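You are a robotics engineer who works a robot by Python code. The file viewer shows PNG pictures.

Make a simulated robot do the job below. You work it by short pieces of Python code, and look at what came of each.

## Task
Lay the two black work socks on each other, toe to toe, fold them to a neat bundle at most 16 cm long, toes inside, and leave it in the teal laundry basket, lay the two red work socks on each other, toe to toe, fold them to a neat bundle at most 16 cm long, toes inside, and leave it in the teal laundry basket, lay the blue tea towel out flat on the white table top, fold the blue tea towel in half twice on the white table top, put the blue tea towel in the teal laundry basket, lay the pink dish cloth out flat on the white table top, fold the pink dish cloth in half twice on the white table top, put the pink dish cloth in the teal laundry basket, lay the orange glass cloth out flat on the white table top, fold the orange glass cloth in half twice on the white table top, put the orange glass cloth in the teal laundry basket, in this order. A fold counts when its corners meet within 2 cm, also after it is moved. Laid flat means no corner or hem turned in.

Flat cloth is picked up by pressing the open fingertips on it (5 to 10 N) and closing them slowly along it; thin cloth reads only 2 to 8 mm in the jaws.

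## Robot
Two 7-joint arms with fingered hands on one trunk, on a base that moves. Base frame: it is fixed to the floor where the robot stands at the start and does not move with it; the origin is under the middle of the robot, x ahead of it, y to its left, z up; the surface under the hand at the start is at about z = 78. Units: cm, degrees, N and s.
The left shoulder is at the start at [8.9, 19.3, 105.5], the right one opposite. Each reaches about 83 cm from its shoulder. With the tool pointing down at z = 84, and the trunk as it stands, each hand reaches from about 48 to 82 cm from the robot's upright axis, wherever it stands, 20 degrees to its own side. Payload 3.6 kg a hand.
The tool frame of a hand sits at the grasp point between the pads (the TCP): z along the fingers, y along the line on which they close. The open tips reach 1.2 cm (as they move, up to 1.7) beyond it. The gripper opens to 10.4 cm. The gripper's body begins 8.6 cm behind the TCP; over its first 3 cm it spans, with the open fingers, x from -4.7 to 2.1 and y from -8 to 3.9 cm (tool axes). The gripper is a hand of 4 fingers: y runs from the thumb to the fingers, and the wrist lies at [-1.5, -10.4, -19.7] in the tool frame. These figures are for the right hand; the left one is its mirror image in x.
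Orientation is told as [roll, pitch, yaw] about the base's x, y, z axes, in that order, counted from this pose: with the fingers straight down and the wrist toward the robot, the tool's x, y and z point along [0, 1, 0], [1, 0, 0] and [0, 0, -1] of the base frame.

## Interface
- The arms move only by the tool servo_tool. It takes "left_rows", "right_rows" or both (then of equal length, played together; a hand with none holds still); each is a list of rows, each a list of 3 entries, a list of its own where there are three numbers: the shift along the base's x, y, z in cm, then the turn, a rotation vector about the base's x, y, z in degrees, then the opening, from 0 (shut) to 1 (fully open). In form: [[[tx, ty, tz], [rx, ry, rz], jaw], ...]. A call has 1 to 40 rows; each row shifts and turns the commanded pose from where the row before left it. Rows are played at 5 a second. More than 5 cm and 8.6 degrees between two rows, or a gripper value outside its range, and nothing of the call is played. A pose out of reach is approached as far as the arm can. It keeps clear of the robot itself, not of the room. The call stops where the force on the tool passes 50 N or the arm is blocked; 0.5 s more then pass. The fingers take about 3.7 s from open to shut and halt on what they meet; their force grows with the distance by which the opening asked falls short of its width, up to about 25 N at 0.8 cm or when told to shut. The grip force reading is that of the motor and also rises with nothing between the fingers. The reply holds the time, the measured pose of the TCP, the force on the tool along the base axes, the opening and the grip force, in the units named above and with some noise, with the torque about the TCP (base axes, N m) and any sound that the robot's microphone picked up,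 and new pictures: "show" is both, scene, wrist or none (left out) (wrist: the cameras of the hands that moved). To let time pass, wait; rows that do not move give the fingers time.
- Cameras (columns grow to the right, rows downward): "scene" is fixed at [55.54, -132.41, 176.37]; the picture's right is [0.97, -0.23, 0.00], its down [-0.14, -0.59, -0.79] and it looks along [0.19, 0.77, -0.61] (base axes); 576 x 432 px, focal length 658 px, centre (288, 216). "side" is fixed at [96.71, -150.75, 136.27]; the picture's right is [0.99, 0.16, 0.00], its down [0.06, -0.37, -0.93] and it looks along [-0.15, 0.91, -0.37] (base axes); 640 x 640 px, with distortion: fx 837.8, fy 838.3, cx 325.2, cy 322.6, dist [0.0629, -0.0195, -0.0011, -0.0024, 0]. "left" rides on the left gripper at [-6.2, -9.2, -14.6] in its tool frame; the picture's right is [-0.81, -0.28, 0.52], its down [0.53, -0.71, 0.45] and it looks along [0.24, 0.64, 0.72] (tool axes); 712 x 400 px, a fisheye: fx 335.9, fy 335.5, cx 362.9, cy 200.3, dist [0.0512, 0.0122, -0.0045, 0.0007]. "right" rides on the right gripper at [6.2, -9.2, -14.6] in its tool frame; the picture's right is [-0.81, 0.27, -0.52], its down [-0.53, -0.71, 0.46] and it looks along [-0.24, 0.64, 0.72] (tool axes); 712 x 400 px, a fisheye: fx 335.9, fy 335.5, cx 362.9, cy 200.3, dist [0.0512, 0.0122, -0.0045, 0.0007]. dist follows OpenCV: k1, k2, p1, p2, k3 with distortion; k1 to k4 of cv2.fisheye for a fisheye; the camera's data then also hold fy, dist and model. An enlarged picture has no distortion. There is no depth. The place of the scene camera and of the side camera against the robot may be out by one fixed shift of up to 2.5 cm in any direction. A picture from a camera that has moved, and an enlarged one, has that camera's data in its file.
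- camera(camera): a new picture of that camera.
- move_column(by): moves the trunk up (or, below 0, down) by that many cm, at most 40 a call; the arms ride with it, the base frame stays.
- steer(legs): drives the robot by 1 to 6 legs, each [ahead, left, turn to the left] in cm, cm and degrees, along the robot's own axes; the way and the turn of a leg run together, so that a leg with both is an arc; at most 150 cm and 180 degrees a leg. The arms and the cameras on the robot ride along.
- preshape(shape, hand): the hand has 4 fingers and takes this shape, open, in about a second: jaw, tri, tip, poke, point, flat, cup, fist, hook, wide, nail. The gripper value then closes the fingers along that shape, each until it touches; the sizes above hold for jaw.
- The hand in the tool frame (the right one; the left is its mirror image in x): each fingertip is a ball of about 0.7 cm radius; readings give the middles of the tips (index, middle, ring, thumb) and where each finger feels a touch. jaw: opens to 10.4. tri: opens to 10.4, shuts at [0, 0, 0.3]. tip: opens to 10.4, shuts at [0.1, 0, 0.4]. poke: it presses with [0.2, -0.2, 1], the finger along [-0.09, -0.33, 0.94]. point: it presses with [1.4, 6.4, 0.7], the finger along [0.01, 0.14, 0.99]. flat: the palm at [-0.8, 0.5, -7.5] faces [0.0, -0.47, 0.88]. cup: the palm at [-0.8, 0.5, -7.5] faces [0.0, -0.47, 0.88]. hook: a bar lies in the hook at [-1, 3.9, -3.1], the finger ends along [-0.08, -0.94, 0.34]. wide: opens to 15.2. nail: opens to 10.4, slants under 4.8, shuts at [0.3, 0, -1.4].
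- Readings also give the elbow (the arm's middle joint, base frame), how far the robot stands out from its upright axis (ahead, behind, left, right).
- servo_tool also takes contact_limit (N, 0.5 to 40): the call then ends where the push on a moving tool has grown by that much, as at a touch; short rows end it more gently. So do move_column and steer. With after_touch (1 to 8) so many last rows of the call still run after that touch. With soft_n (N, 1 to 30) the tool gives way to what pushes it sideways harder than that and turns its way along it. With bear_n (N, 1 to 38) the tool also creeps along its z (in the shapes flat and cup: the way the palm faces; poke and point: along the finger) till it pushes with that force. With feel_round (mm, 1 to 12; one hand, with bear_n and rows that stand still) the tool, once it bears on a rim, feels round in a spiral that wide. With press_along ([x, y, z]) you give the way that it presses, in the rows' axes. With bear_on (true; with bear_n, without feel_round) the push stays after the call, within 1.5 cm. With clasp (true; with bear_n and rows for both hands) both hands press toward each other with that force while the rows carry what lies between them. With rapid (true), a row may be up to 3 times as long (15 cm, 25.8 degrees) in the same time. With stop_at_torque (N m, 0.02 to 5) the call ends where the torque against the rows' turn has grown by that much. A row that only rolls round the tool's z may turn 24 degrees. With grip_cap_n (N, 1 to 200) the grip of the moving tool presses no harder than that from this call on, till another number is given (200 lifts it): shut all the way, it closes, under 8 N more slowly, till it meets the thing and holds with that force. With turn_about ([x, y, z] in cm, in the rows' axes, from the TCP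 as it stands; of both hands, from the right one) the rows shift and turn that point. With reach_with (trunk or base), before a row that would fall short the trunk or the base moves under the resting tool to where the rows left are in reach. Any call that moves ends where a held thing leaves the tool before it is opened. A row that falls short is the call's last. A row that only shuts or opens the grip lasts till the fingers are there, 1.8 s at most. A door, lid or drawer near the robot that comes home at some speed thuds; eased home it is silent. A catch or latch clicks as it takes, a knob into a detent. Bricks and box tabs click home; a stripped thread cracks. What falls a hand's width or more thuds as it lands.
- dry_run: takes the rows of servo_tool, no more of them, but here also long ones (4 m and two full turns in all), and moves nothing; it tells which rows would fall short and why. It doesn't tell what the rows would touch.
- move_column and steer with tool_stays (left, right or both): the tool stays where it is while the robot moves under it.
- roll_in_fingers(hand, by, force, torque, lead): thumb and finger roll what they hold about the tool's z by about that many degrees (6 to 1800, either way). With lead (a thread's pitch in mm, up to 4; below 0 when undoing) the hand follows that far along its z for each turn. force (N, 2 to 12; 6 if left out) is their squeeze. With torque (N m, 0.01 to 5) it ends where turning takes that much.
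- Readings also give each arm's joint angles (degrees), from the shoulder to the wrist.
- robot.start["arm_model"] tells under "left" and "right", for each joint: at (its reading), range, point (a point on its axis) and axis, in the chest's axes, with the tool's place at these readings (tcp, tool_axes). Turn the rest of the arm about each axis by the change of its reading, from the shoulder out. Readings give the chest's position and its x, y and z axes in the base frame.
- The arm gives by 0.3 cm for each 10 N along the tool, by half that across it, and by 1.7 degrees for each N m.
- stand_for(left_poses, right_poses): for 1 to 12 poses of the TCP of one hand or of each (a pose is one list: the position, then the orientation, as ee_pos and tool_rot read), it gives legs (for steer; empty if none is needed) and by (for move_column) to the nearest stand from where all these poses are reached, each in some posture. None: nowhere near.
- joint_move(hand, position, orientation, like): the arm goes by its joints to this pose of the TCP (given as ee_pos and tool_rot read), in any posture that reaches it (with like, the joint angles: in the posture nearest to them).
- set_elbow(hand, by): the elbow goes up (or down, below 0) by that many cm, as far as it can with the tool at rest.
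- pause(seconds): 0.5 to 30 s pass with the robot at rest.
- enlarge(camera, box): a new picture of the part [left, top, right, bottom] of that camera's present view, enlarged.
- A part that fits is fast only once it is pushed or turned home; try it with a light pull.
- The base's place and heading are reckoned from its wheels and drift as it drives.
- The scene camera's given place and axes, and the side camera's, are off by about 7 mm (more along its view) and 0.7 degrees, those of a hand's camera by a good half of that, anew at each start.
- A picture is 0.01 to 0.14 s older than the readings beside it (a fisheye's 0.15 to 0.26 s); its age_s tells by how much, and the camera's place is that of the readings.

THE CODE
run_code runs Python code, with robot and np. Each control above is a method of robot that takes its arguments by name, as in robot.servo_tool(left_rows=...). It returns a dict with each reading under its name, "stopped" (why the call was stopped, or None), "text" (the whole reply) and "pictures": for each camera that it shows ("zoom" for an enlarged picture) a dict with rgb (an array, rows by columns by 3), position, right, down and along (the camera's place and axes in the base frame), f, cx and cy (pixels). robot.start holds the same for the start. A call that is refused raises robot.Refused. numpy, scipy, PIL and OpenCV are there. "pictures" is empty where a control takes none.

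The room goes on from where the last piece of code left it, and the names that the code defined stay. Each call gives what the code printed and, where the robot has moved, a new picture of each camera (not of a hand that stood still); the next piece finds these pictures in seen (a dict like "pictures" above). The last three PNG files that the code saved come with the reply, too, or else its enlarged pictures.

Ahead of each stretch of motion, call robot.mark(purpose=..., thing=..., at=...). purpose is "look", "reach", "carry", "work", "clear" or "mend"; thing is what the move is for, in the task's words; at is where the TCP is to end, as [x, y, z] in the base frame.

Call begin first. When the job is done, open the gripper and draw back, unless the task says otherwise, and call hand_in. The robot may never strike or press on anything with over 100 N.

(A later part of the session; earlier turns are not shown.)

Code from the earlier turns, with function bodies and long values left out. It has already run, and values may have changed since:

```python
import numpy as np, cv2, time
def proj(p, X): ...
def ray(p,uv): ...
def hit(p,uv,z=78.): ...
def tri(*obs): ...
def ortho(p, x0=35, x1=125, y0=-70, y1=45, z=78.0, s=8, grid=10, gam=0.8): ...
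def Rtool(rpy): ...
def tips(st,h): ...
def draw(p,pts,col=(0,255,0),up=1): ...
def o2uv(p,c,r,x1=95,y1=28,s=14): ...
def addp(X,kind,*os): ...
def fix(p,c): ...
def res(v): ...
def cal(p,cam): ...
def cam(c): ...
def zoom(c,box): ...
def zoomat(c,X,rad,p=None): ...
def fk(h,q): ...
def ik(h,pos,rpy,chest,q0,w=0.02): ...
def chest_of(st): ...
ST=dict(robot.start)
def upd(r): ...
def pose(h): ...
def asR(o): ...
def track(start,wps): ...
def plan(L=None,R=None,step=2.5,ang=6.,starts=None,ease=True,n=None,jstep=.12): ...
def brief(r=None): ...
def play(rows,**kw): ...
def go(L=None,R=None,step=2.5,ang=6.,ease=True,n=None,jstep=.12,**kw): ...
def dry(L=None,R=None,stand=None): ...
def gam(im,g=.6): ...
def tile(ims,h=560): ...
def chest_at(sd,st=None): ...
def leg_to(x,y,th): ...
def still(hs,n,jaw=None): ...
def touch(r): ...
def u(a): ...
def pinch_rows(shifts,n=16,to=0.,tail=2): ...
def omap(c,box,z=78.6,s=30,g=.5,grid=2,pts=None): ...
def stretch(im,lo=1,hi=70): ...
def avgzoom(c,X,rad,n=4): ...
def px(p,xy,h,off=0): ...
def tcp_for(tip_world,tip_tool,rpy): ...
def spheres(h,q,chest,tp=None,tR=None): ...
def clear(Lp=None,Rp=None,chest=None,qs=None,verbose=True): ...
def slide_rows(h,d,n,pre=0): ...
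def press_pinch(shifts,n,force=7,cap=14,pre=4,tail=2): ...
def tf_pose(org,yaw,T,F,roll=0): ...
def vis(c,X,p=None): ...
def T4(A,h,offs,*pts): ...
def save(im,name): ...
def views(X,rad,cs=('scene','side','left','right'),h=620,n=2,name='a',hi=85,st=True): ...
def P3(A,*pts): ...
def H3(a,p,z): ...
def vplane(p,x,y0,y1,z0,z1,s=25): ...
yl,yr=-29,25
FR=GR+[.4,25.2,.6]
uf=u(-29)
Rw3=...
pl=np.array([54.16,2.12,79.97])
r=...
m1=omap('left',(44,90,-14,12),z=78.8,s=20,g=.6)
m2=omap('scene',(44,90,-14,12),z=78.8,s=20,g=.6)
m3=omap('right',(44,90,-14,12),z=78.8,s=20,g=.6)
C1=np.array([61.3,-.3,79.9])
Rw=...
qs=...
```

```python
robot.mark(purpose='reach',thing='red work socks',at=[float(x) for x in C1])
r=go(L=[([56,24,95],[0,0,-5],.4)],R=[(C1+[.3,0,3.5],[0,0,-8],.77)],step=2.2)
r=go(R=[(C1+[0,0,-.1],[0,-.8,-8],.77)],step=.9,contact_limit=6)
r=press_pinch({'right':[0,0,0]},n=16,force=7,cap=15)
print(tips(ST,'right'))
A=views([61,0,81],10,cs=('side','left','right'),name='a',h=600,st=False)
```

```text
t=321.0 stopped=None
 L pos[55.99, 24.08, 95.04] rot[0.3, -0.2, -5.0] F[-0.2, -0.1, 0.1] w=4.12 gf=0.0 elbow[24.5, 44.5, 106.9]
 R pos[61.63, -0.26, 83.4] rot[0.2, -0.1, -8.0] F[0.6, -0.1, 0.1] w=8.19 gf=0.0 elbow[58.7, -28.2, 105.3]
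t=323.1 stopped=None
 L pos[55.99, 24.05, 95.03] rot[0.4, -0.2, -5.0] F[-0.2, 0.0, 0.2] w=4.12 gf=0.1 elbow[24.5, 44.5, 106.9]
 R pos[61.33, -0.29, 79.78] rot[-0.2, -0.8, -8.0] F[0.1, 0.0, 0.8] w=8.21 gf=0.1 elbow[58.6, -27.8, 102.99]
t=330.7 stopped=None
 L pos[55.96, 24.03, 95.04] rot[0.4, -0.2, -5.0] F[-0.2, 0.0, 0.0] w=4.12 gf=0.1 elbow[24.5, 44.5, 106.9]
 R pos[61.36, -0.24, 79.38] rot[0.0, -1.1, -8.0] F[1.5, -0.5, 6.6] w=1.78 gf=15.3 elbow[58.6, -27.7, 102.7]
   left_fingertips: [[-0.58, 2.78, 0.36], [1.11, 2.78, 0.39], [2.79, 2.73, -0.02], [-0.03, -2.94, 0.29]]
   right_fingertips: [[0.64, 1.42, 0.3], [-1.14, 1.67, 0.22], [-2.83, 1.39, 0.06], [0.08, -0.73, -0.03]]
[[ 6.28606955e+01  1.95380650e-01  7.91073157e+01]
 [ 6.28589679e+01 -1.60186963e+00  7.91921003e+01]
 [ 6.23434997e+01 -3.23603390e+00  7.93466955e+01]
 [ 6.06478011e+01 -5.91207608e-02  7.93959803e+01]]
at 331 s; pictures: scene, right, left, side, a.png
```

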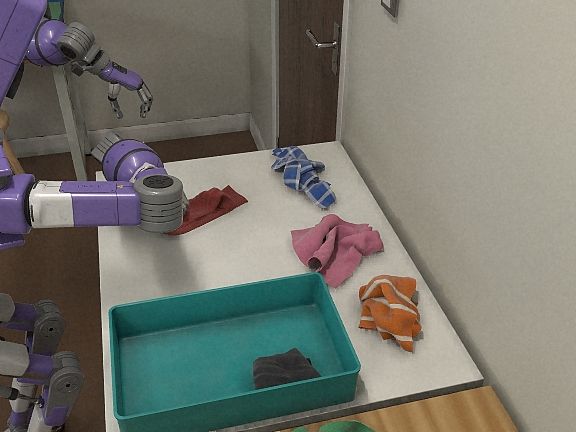

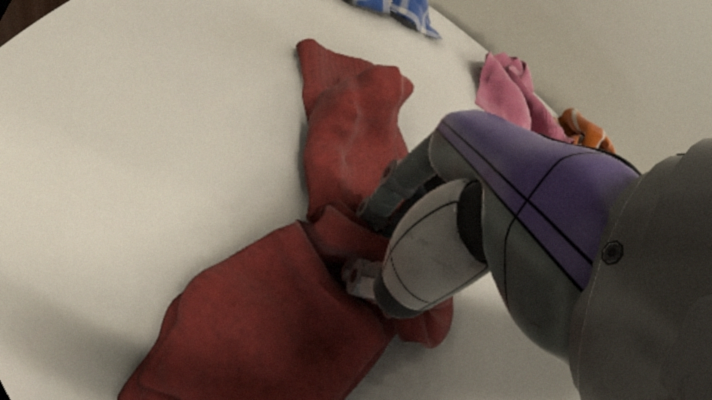

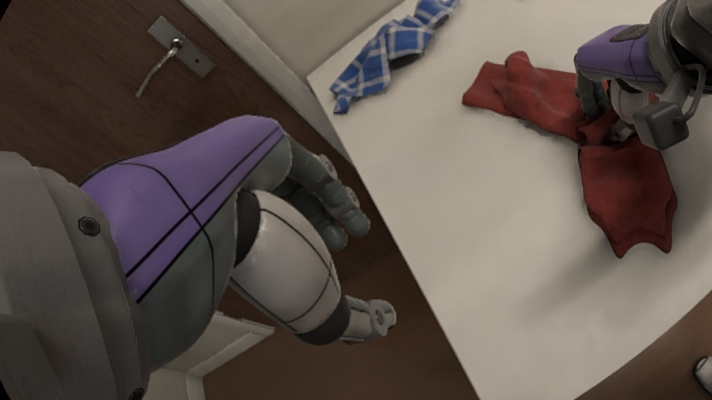

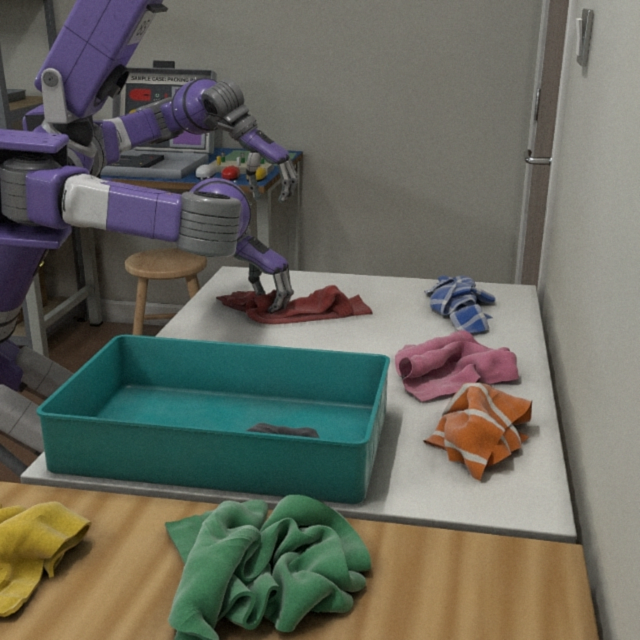

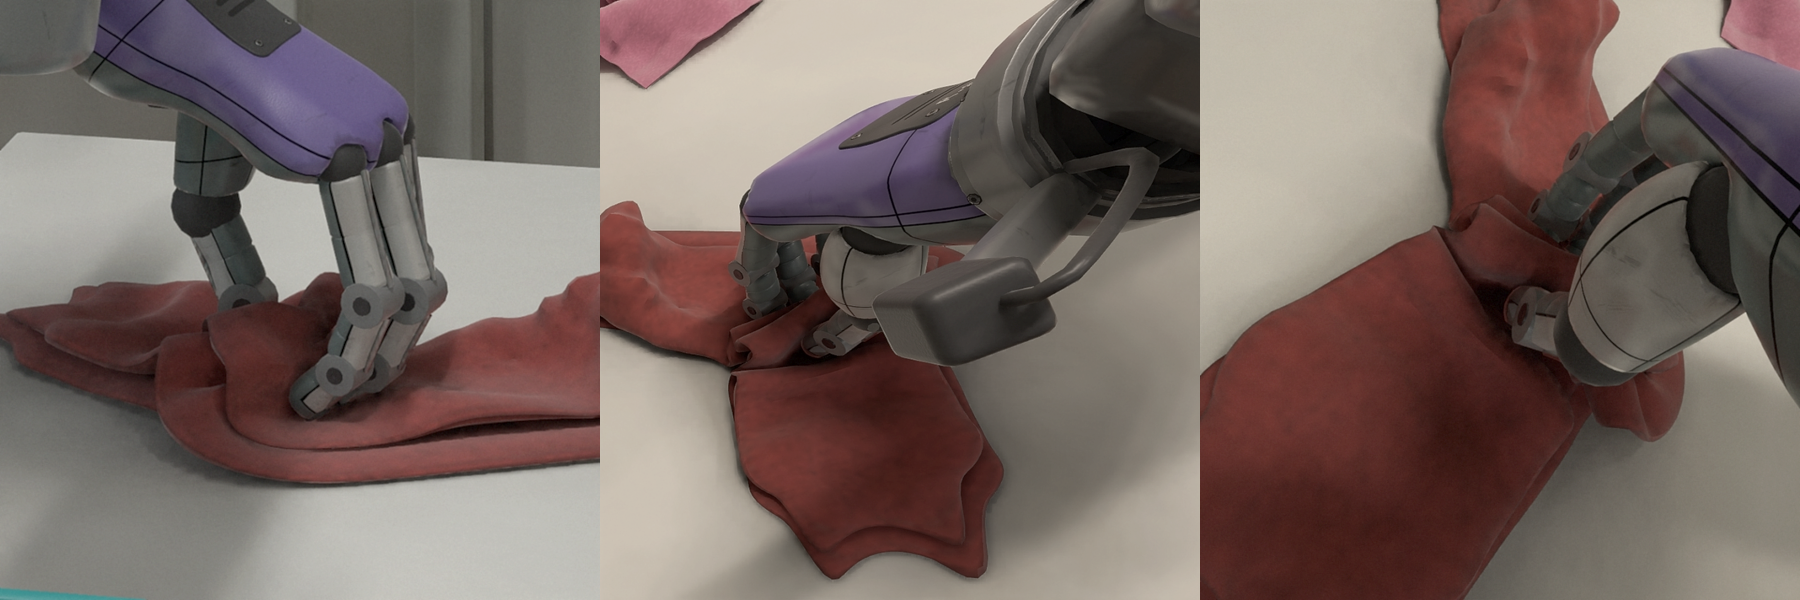

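```python
robot.mark(purpose='work',thing='red work socks',at=[63,0,80.5])
r=go(R=[([61.5,-.2,83],[0,-1,-8],0.),([63,0,90],[0,-4,-6],0.),([69,0,98],[0,-8,-3],0.),([78,0,101.5],[0,-10,0],0.),([81,0,101.5],[0,-10,0],0.)],step=2.0); touch(r)
A=views([81,0,91],14,cs=('scene','side','left'),name='a',h=700,st=False)
```

```text
t=335.0 stopped=None
 L pos[56.0, 24.04, 95.03] rot[0.4, -0.2, -5.0] F[-0.2, 0.0, 0.1] w=4.12 gf=0.1 elbow[24.5, 44.5, 106.9]
 R pos[80.94, -0.06, 101.16] rot[0.0, -9.7, -0.1] F[-0.1, -0.2, 0.3] w=1.66 gf=15.1 elbow[57.5, -28.3, 114.0]
   left_fingertips: [[-0.58, 2.78, 0.36], [1.11, 2.78, 0.39], [2.79, 2.73, -0.02], [-0.03, -2.94, 0.29]]
   right_fingertips: [[0.64, 1.42, 0.3], [-1.1, 1.49, 0.28], [-2.83, 1.32, -0.03], [0.08, -0.52, 0.1]]
at 337 s; pictures: scene, right, side, a.png
```

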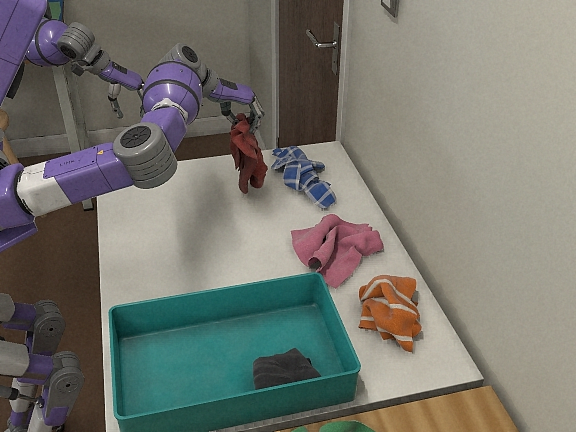

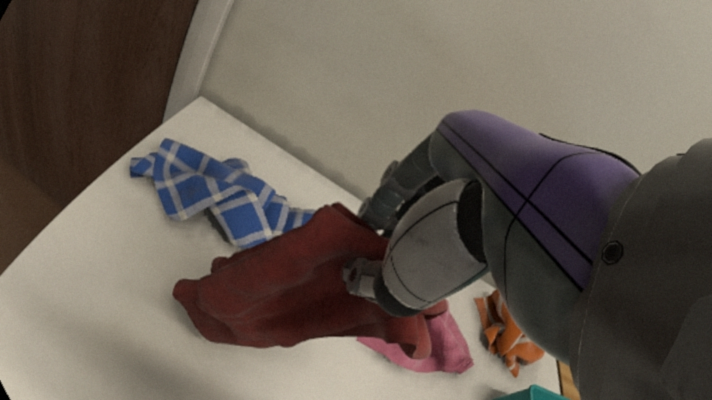

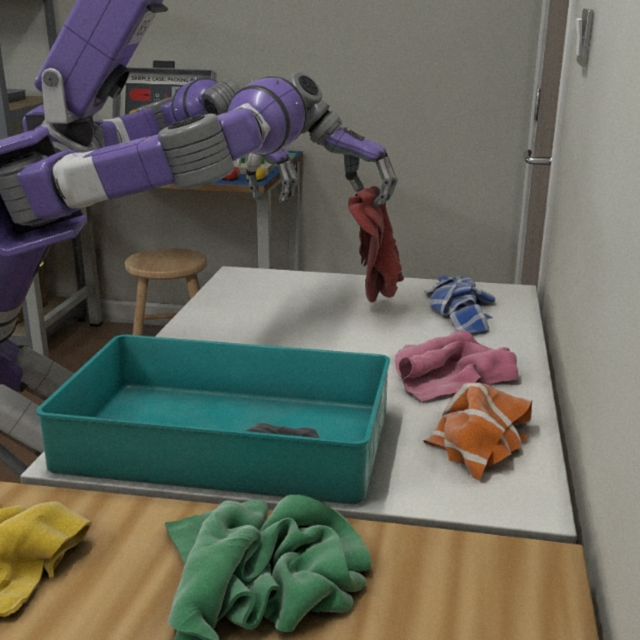

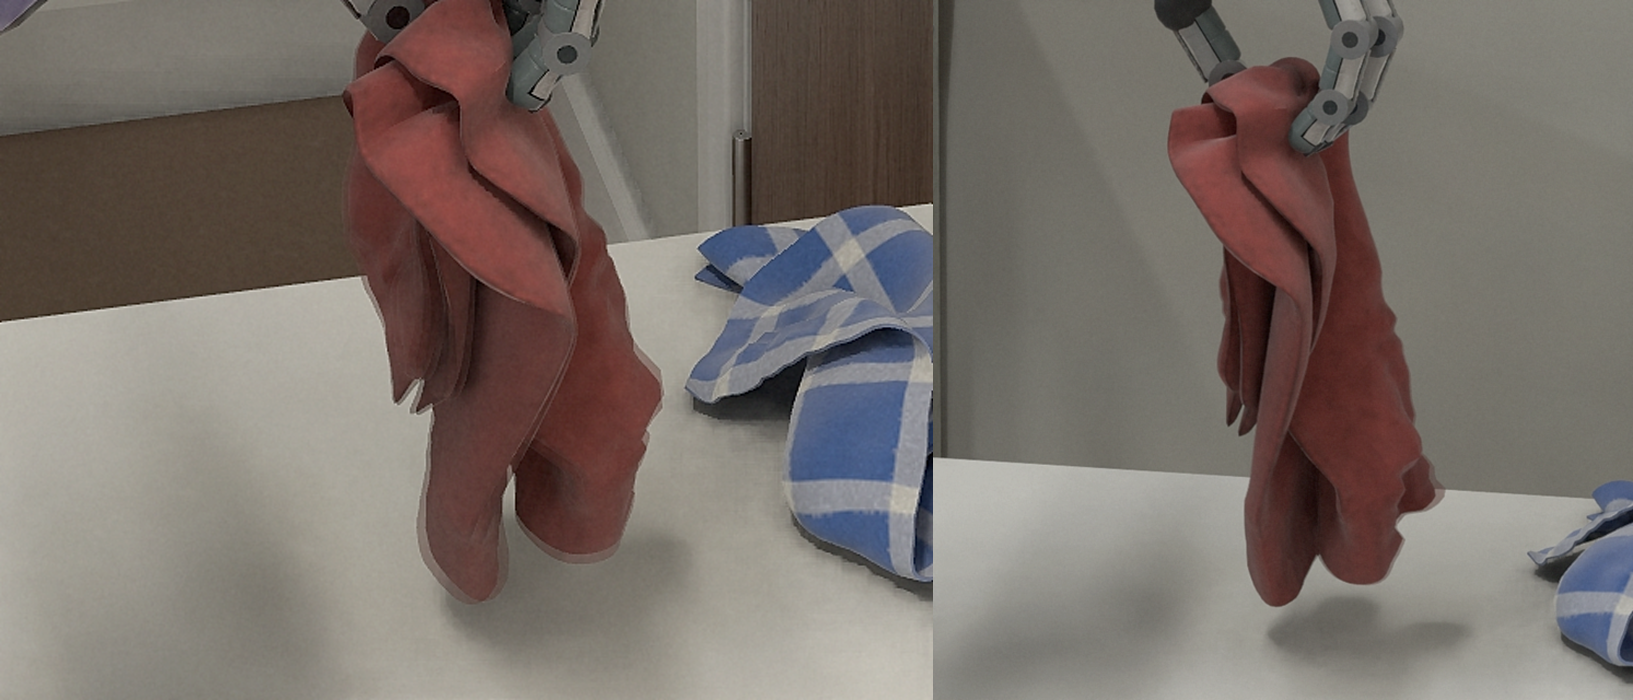

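```python
A=views([82,0,91],14,cs=('scene','side','right'),name='a',h=700,st=True,n=1,hi=80)
p=cam('left'); save(p['rgb'],'b')
```

```text
at 337 s; pictures: a.png, b.png
```

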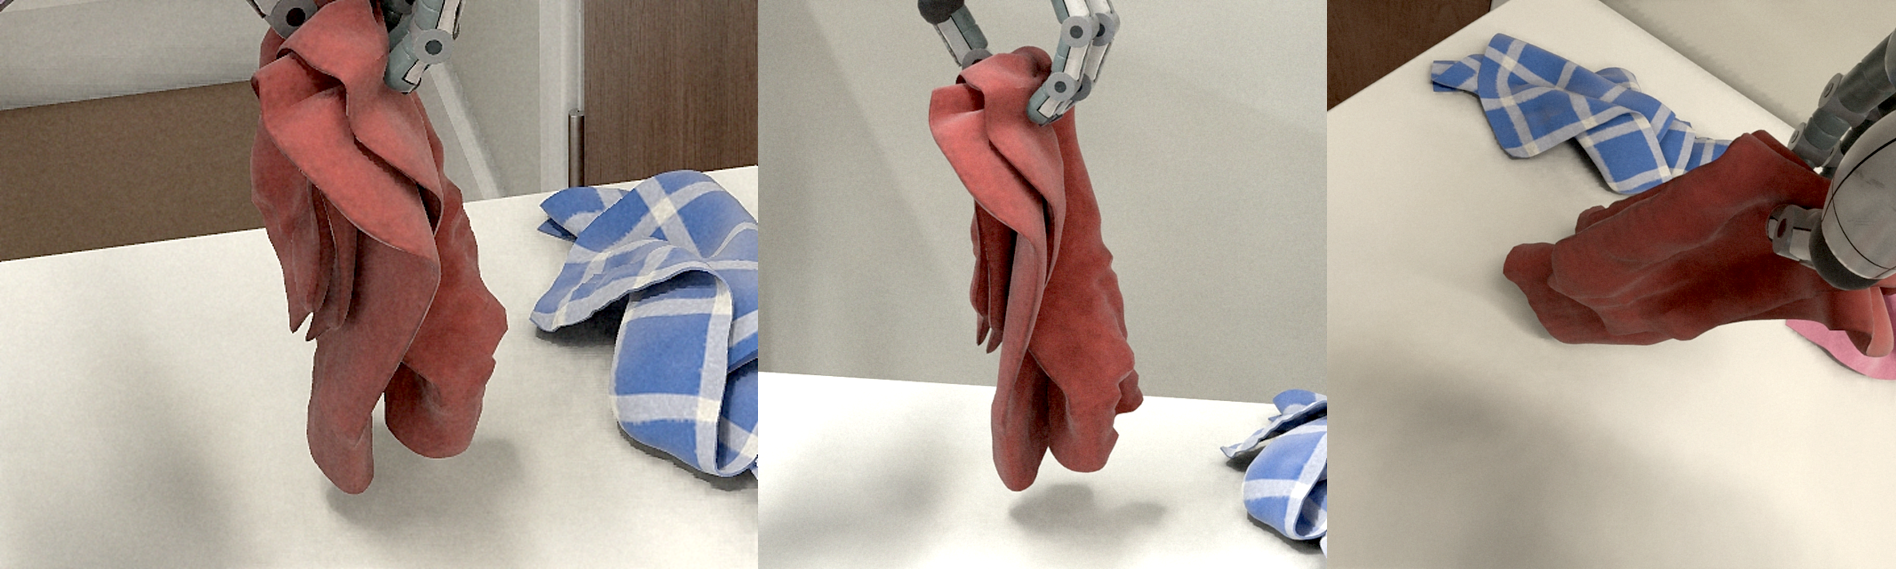

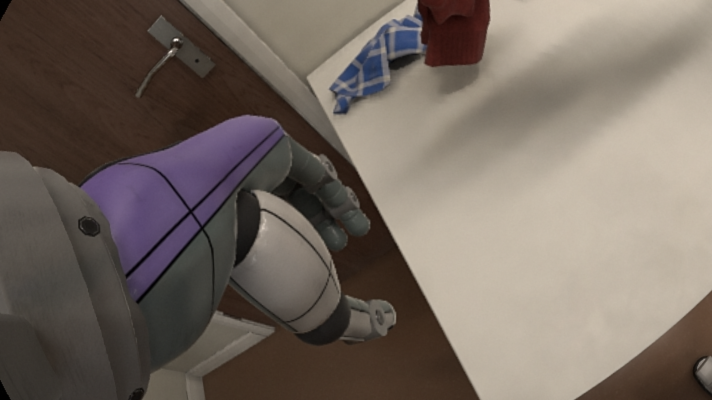

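```python
W=[([80.3,0,99.0],[0,-10,0],0.),([76.5,0,96.3],[0,-10,0],0.),([69,0,89],[0,-13,0],0.),([62.8,0,83],[0,-17,0],0.),([60.3,0,80.6],[0,-20,0],0.)]
print(dry(None,W))
r=go(R=W,step=1.3); touch(r); print(tips(ST,'right'))
A=views([70,0,80],14,cs=('side','left','right'),name='a',h=700,st=True,n=1,hi=70)
m1=omap('left',(52,88,-12,12),z=79.3,s=25,g=.6); m3=omap('right',(52,88,-12,12),z=79.3,s=25,g=.6)
save(tile([m1,m3],900),'b')
```

```text
every row is in reach
right fingertips at the last pose, as now bent (base frame): [[61.8, 0.6, 80.9], [61.8, -1.1, 80.9], [61.5, -2.8, 81.1], [59.8, 0.1, 80.3]]
t=342.7 stopped=None
 L pos[55.99, 24.04, 95.06] rot[0.4, -0.2, -5.0] F[-0.1, 0.2, 0.1] w=4.12 gf=0.1 elbow[24.6, 44.5, 106.9]
 R pos[60.32, 0.08, 80.68] rot[-0.1, -20.2, 0.0] F[-0.5, -0.9, 0.9] w=1.64 gf=15.2 elbow[59.0, -24.1, 104.8]
   left_fingertips: [[-0.58, 2.78, 0.36], [1.11, 2.78, 0.39], [2.79, 2.73, -0.02], [-0.03, -2.94, 0.29]]
   right_fingertips: [[0.64, 1.42, 0.3], [-1.1, 1.49, 0.28], [-2.83, 1.32, -0.03], [0.08, -0.61, 0.0]]
[[61.7566351   0.71947543 80.88772766]
 [61.81437503 -1.02048702 80.93351845]
 [61.54674634 -2.74994333 81.16858385]
 [59.74756747  0.15999988 80.46923706]]
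at 343 s; pictures: scene, right, side, a.png, b.png
```

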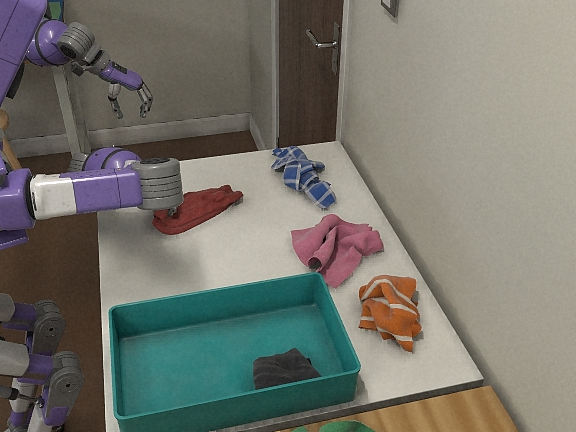

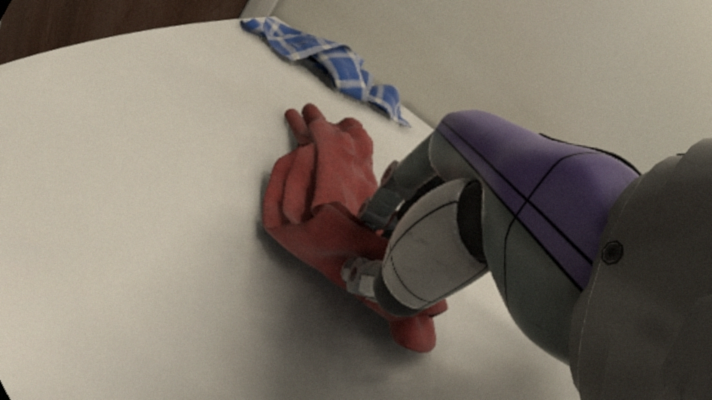

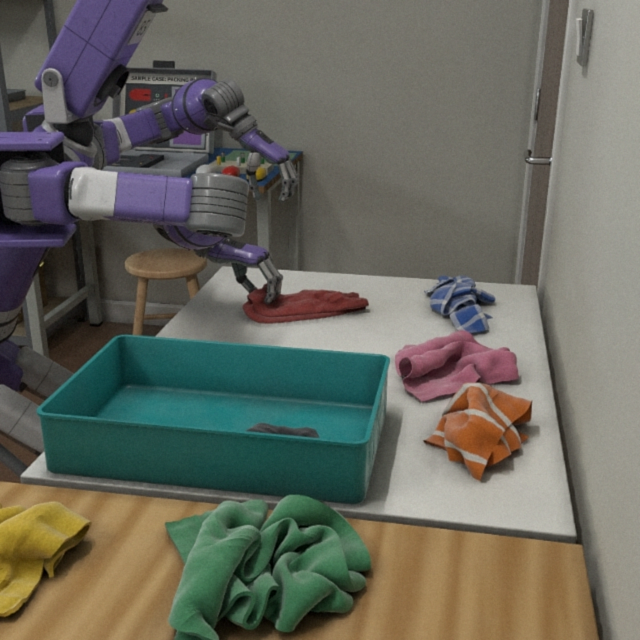

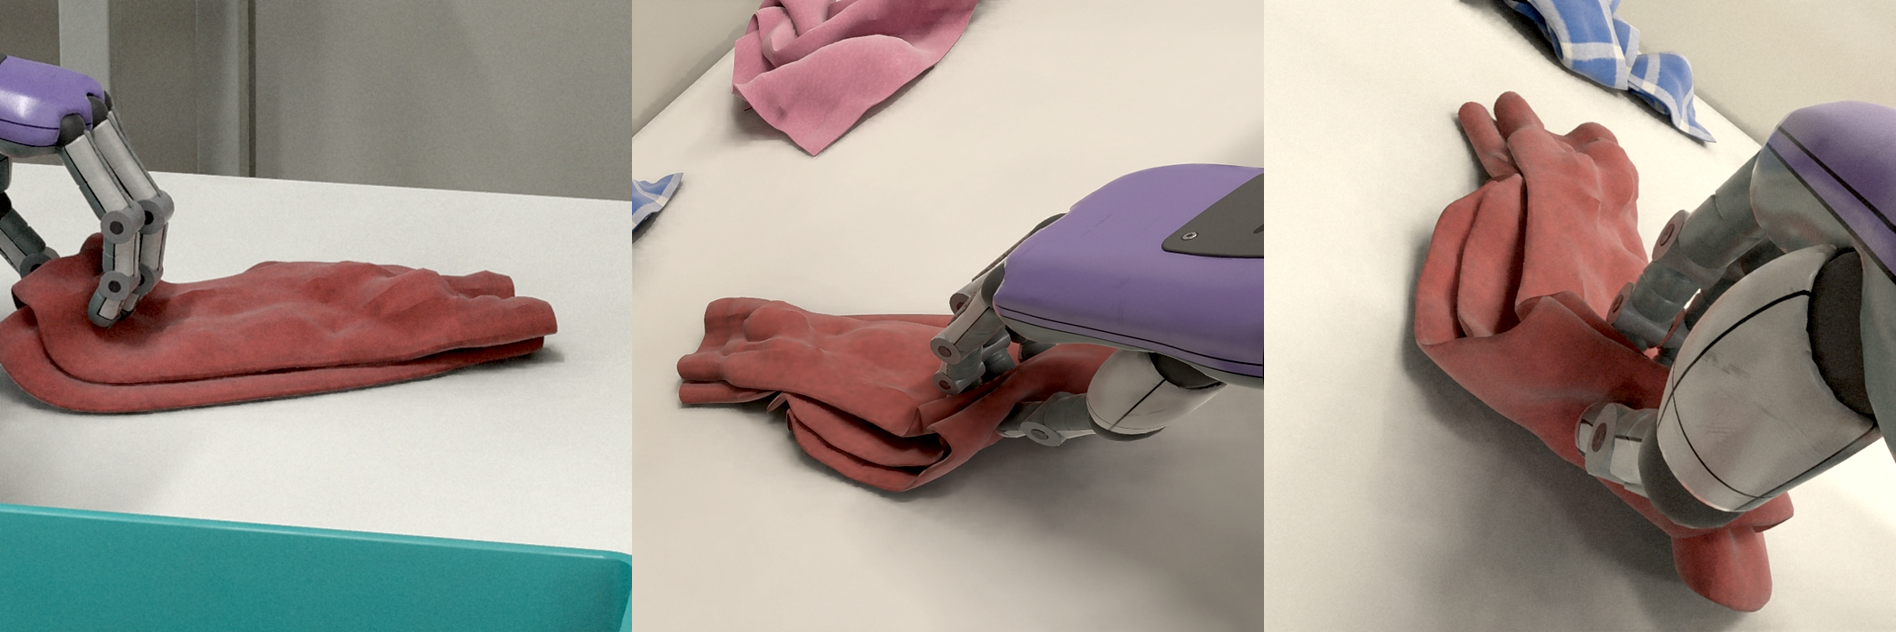

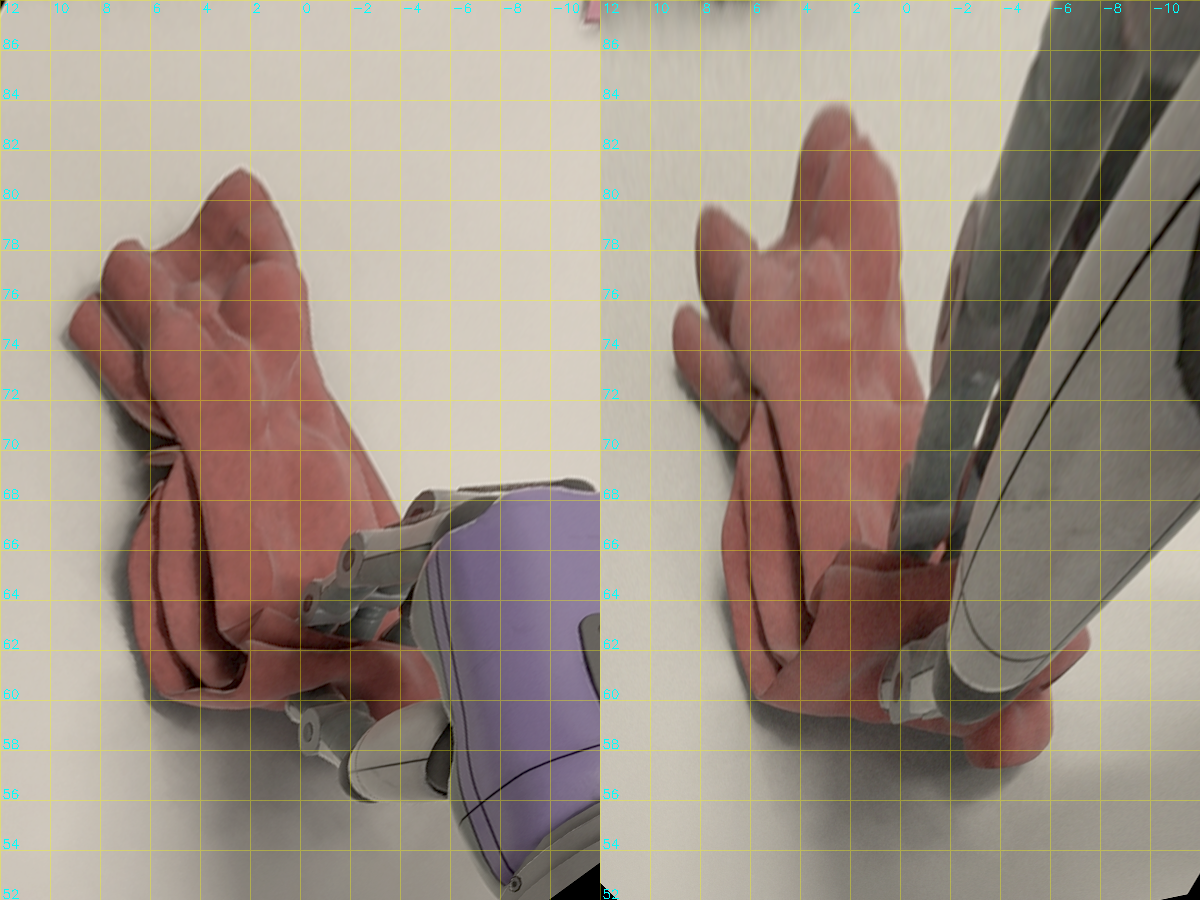

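```python
org=(60.3,0.08)
h1=tf_pose(org,0,(-3.0,80.0),(1.2,81.0)); h2=tf_pose(org,0,(-7.0,80.0),(-.3,81.3))
robot.mark(purpose='clear',thing='red work socks',at=[63,1,86])
r=go(R=[h1,h2],step=.4,ang=2,jstep=.05,ease=False); touch(r)
r=go(R=[(h2[0]+[0,0,4],h2[1],h2[2]),([63,1,87],[0,-4,5],.85)],step=1.6)
A=views([68,1,80],14,cs=('side','left','right'),name='a',h=700,st=True,n=1,hi=70)
m1=omap('left',(52,88,-12,12),z=79.5,s=25,g=.6); m3=omap('right',(52,88,-12,12),z=79.5,s=25,g=.6)
save(tile([m1,m3],900),'b')
```

```text
t=345.9 stopped=None
 L pos[55.99, 24.04, 95.04] rot[0.4, -0.2, -5.0] F[-0.1, -0.1, 0.1] w=4.12 gf=0.1 elbow[24.6, 44.5, 106.9]
 R pos[56.63, 0.04, 80.93] rot[0.2, -11.7, -0.1] F[0.2, -0.3, 0.6] w=5.38 gf=0.1 elbow[58.9, -23.0, 108.4]
   left_fingertips: [[-0.58, 2.78, 0.36], [1.11, 2.78, 0.39], [2.79, 2.73, -0.02], [-0.03, -2.94, 0.29]]
   right_fingertips: [[0.62, 3.5, 0.4], [-1.15, 3.35, 0.4], [-2.74, 3.51, 0.05], [-0.13, -3.46, 0.25]]
t=348.2 stopped=None
 L pos[56.0, 24.04, 95.03] rot[0.4, -0.2, -5.0] F[-0.1, 0.0, 0.2] w=4.12 gf=0.0 elbow[24.6, 44.5, 106.9]
 R pos[63.04, 0.99, 87.01] rot[-0.2, -3.8, 5.1] F[-0.1, -0.2, -0.2] w=9.05 gf=0.1 elbow[57.3, -28.6, 114.4]
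at 348 s; pictures: scene, right, side, a.png, b.png
```

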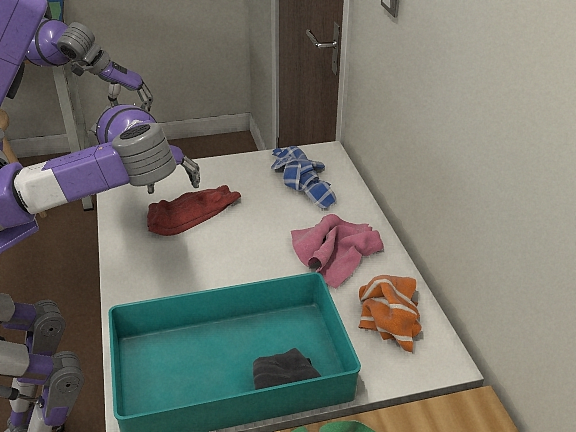

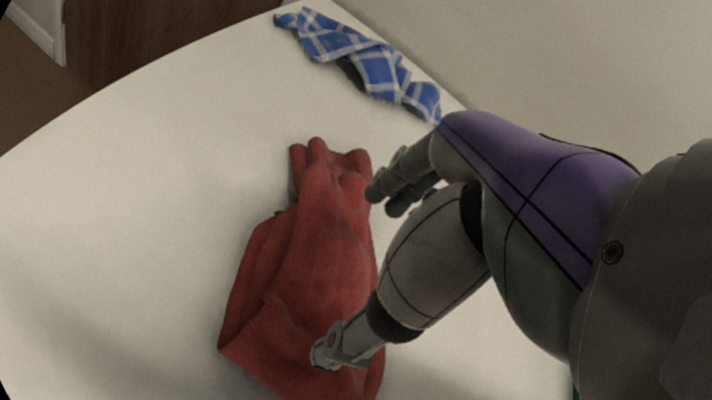

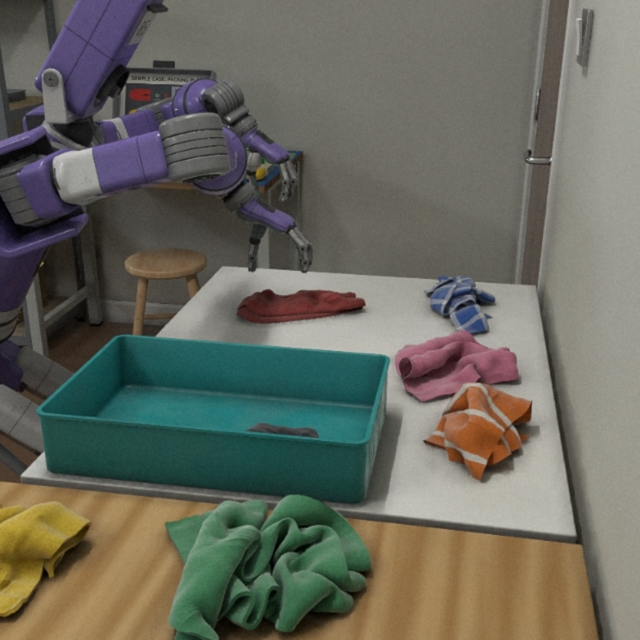

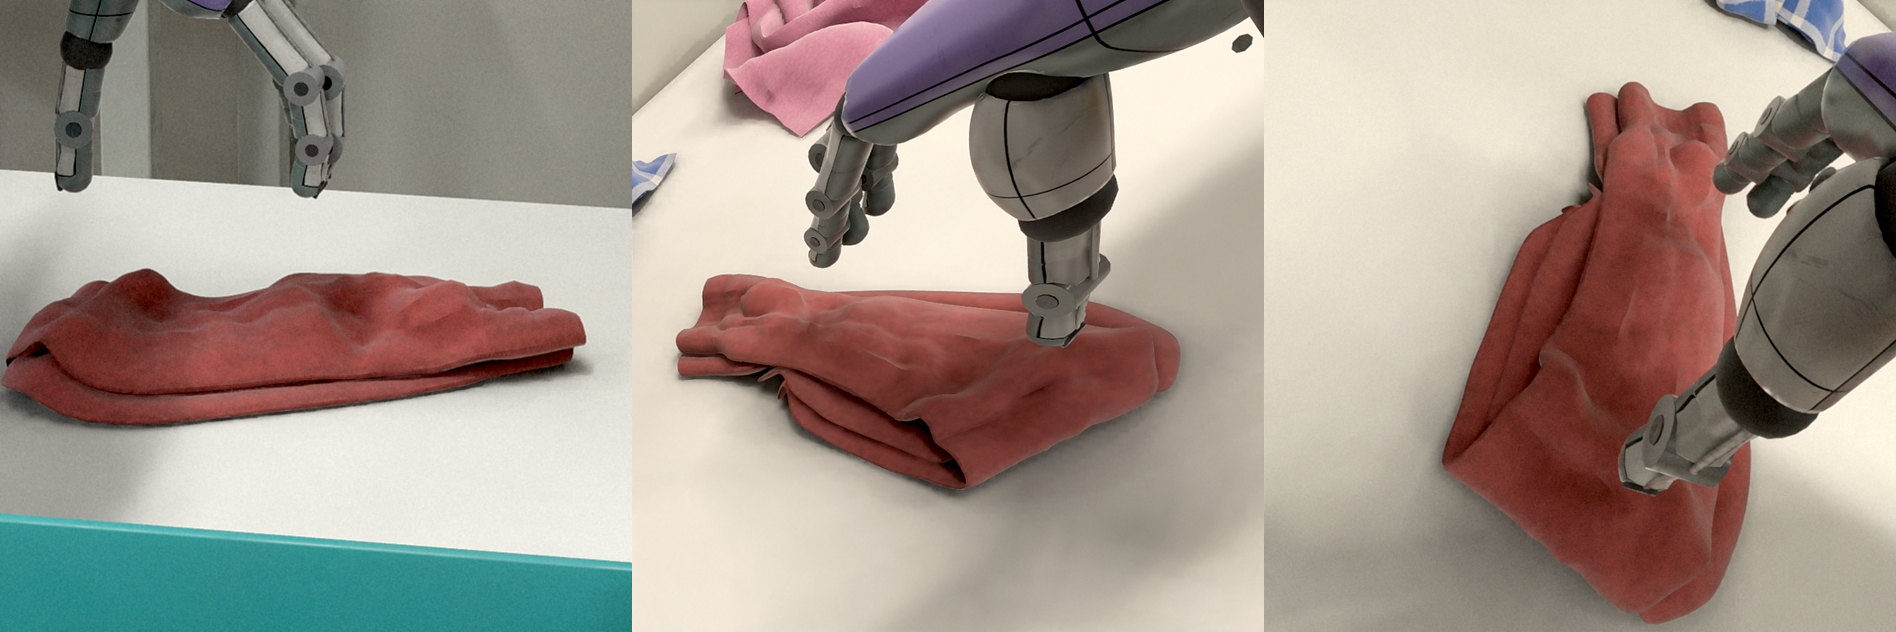

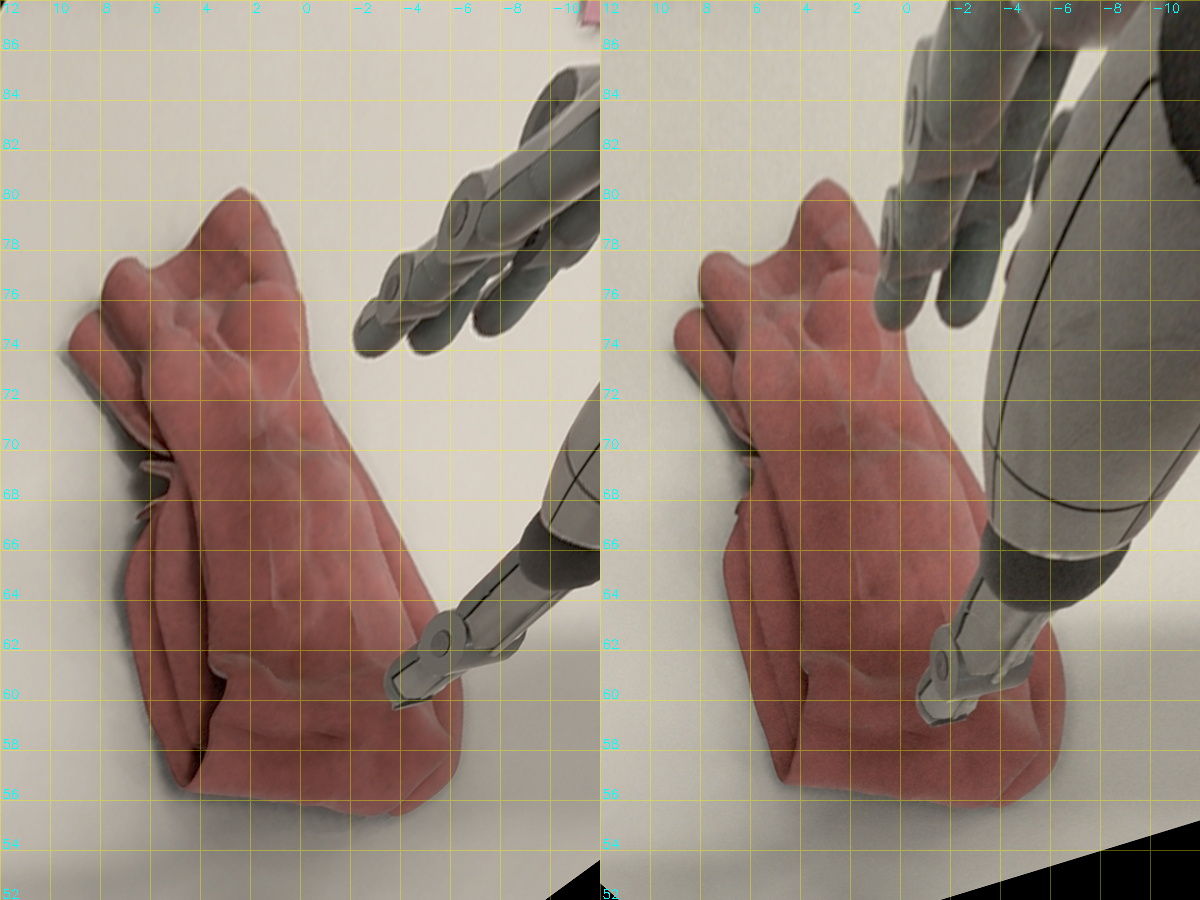

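```python
C2=np.array([66.7,2.1,80.2])
robot.mark(purpose='work',thing='red work socks',at=[float(x) for x in C2])
print(dry(None,[(C2,[0,1.5,11]),(C2+[0,0,20],[0,0,5]),([74,-44.5,101],[0,5,0]),([72,-44.5,89],[0,8,0]),([79,-44.5,81],[0,15,0])]))
r=go(R=[(C2+[-.3,0,3],[0,1,10],.95),(C2,[0,1.5,11],.95)],step=1.0,contact_limit=6)
r=press_pinch({'right':[0,0,0]},n=18,force=7,cap=16)
print(tips(ST,'right'))
A=views([67,2,81],10,cs=('side','left','right'),name='a',h=600,st=True,n=1,hi=70)
```

```text
every row is in reach
right fingertips at the last pose, as now bent (base frame): [[83.8, -43.9, 79.2], [83.7, -45.6, 79.3], [83.9, -47.3, 79.6], [73.8, -44.5, 82.1]]
t=351.9 stopped=None
 L pos[56.01, 24.03, 95.02] rot[0.4, -0.2, -5.0] F[-0.2, 0.1, 0.1] w=4.12 gf=0.0 elbow[24.6, 44.5, 106.9]
 R pos[66.6, 2.09, 80.18] rot[0.0, 1.5, 11.0] F[0.3, 0.1, 0.7] w=9.72 gf=0.1 elbow[58.3, -28.4, 110.1]
t=359.5 stopped=None
 L pos[55.97, 24.02, 95.04] rot[0.4, -0.2, -5.0] F[-0.2, 0.1, 0.1] w=4.12 gf=0.1 elbow[24.6, 44.5, 106.9]
 R pos[66.62, 2.13, 79.59] rot[0.1, 1.3, 11.0] F[0.7, 0.0, 6.9] w=1.82 gf=15.9 elbow[58.4, -28.4, 109.6]
   left_fingertips: [[-0.58, 2.78, 0.36], [1.11, 2.78, 0.39], [2.79, 2.73, -0.02], [-0.03, -2.94, 0.29]]
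   right_fingertips: [[0.65, 1.67, 0.31], [-1.07, 1.59, 0.31], [-2.68, 1.3, 0.14], [0.04, -0.93, 0.08]]
[[68.12788798  3.08581975 79.24332659]
 [68.37750213  1.38214978 79.24214038]
 [68.40388555 -0.25315544 79.41586644]
 [65.69788262  1.99164938 79.53118973]]
at 362 s; pictures: scene, right, side, a.png
```

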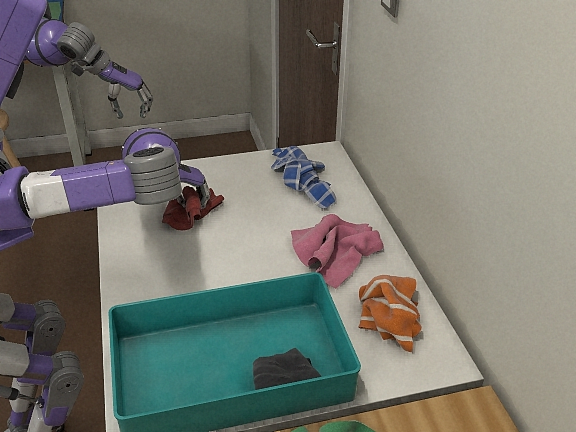

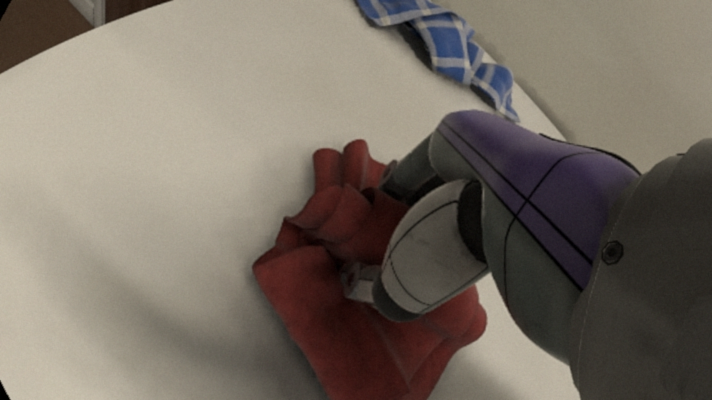

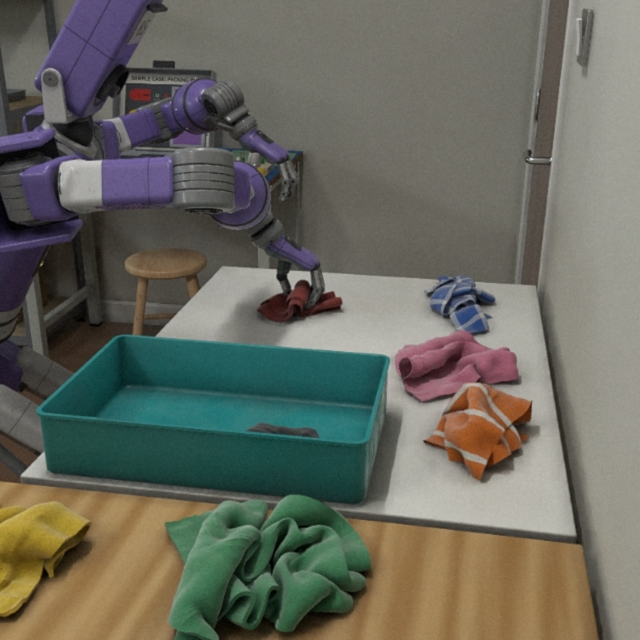

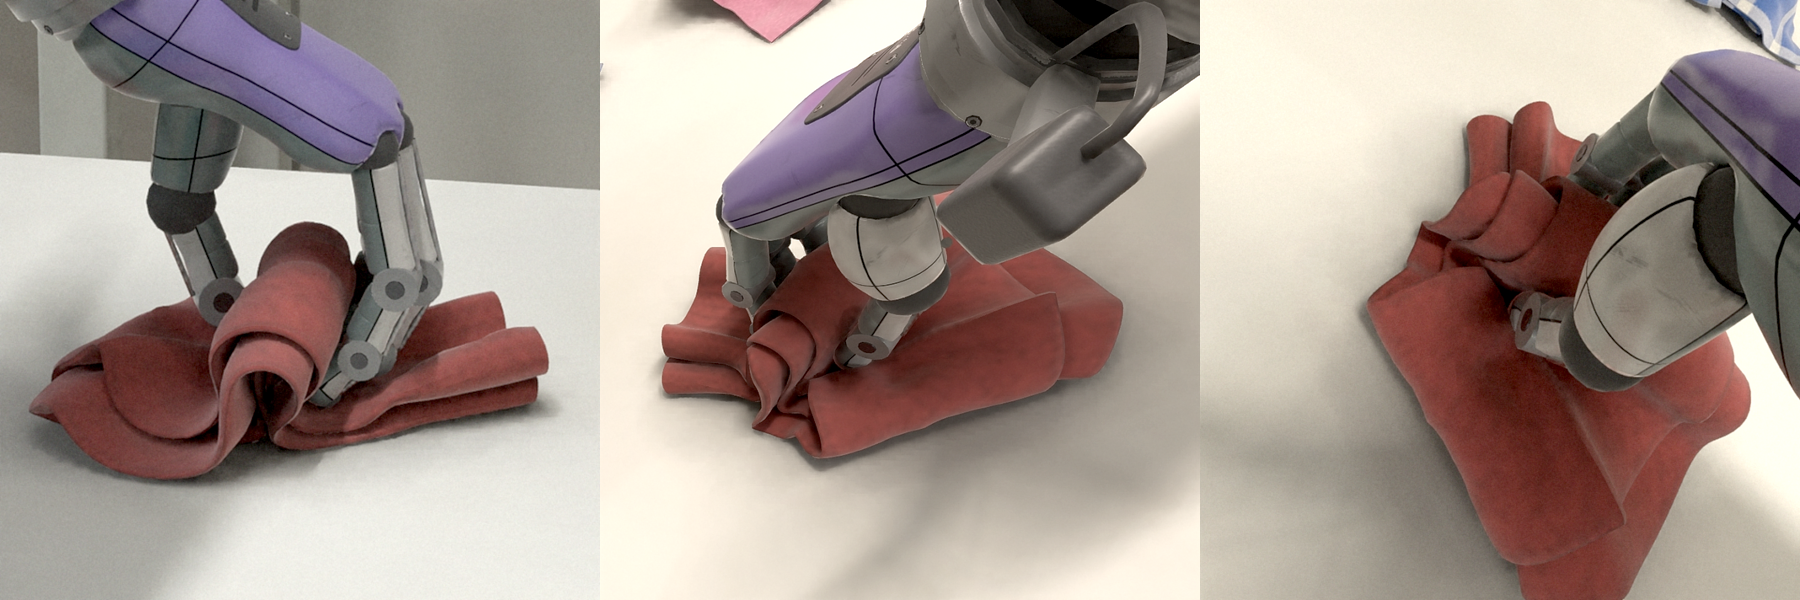

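```python
robot.mark(purpose='carry',thing='red work socks',at=[79,-44.5,81])
r=go(R=[([66.6,2.1,83],[0,1,11],0.),([67.5,1,92],[0,2,8],0.)],step=1.3); touch(r)
A=views([67,1,88],11,cs=('scene','side','left','right'),name='a',h=600,st=True,n=1,hi=70)
```

```text
t=365.3 stopped=None
 L pos[56.0, 24.02, 95.05] rot[0.4, -0.2, -5.0] F[-0.2, 0.2, 0.0] w=4.12 gf=0.1 elbow[24.6, 44.5, 106.9]
 R pos[67.45, 0.94, 91.72] rot[-0.4, 1.9, 8.0] F[0.1, -0.4, -0.3] w=1.75 gf=16.4 elbow[56.4, -30.4, 116.0]
   left_fingertips: [[-0.58, 2.78, 0.36], [1.11, 2.78, 0.39], [2.79, 2.73, -0.02], [-0.03, -2.94, 0.29]]
   right_fingertips: [[0.65, 1.67, 0.31], [-1.08, 1.49, 0.28], [-2.68, 1.3, 0.14], [0.04, -0.93, 0.08]]
at 368 s; pictures: scene, right, side, a.png
```

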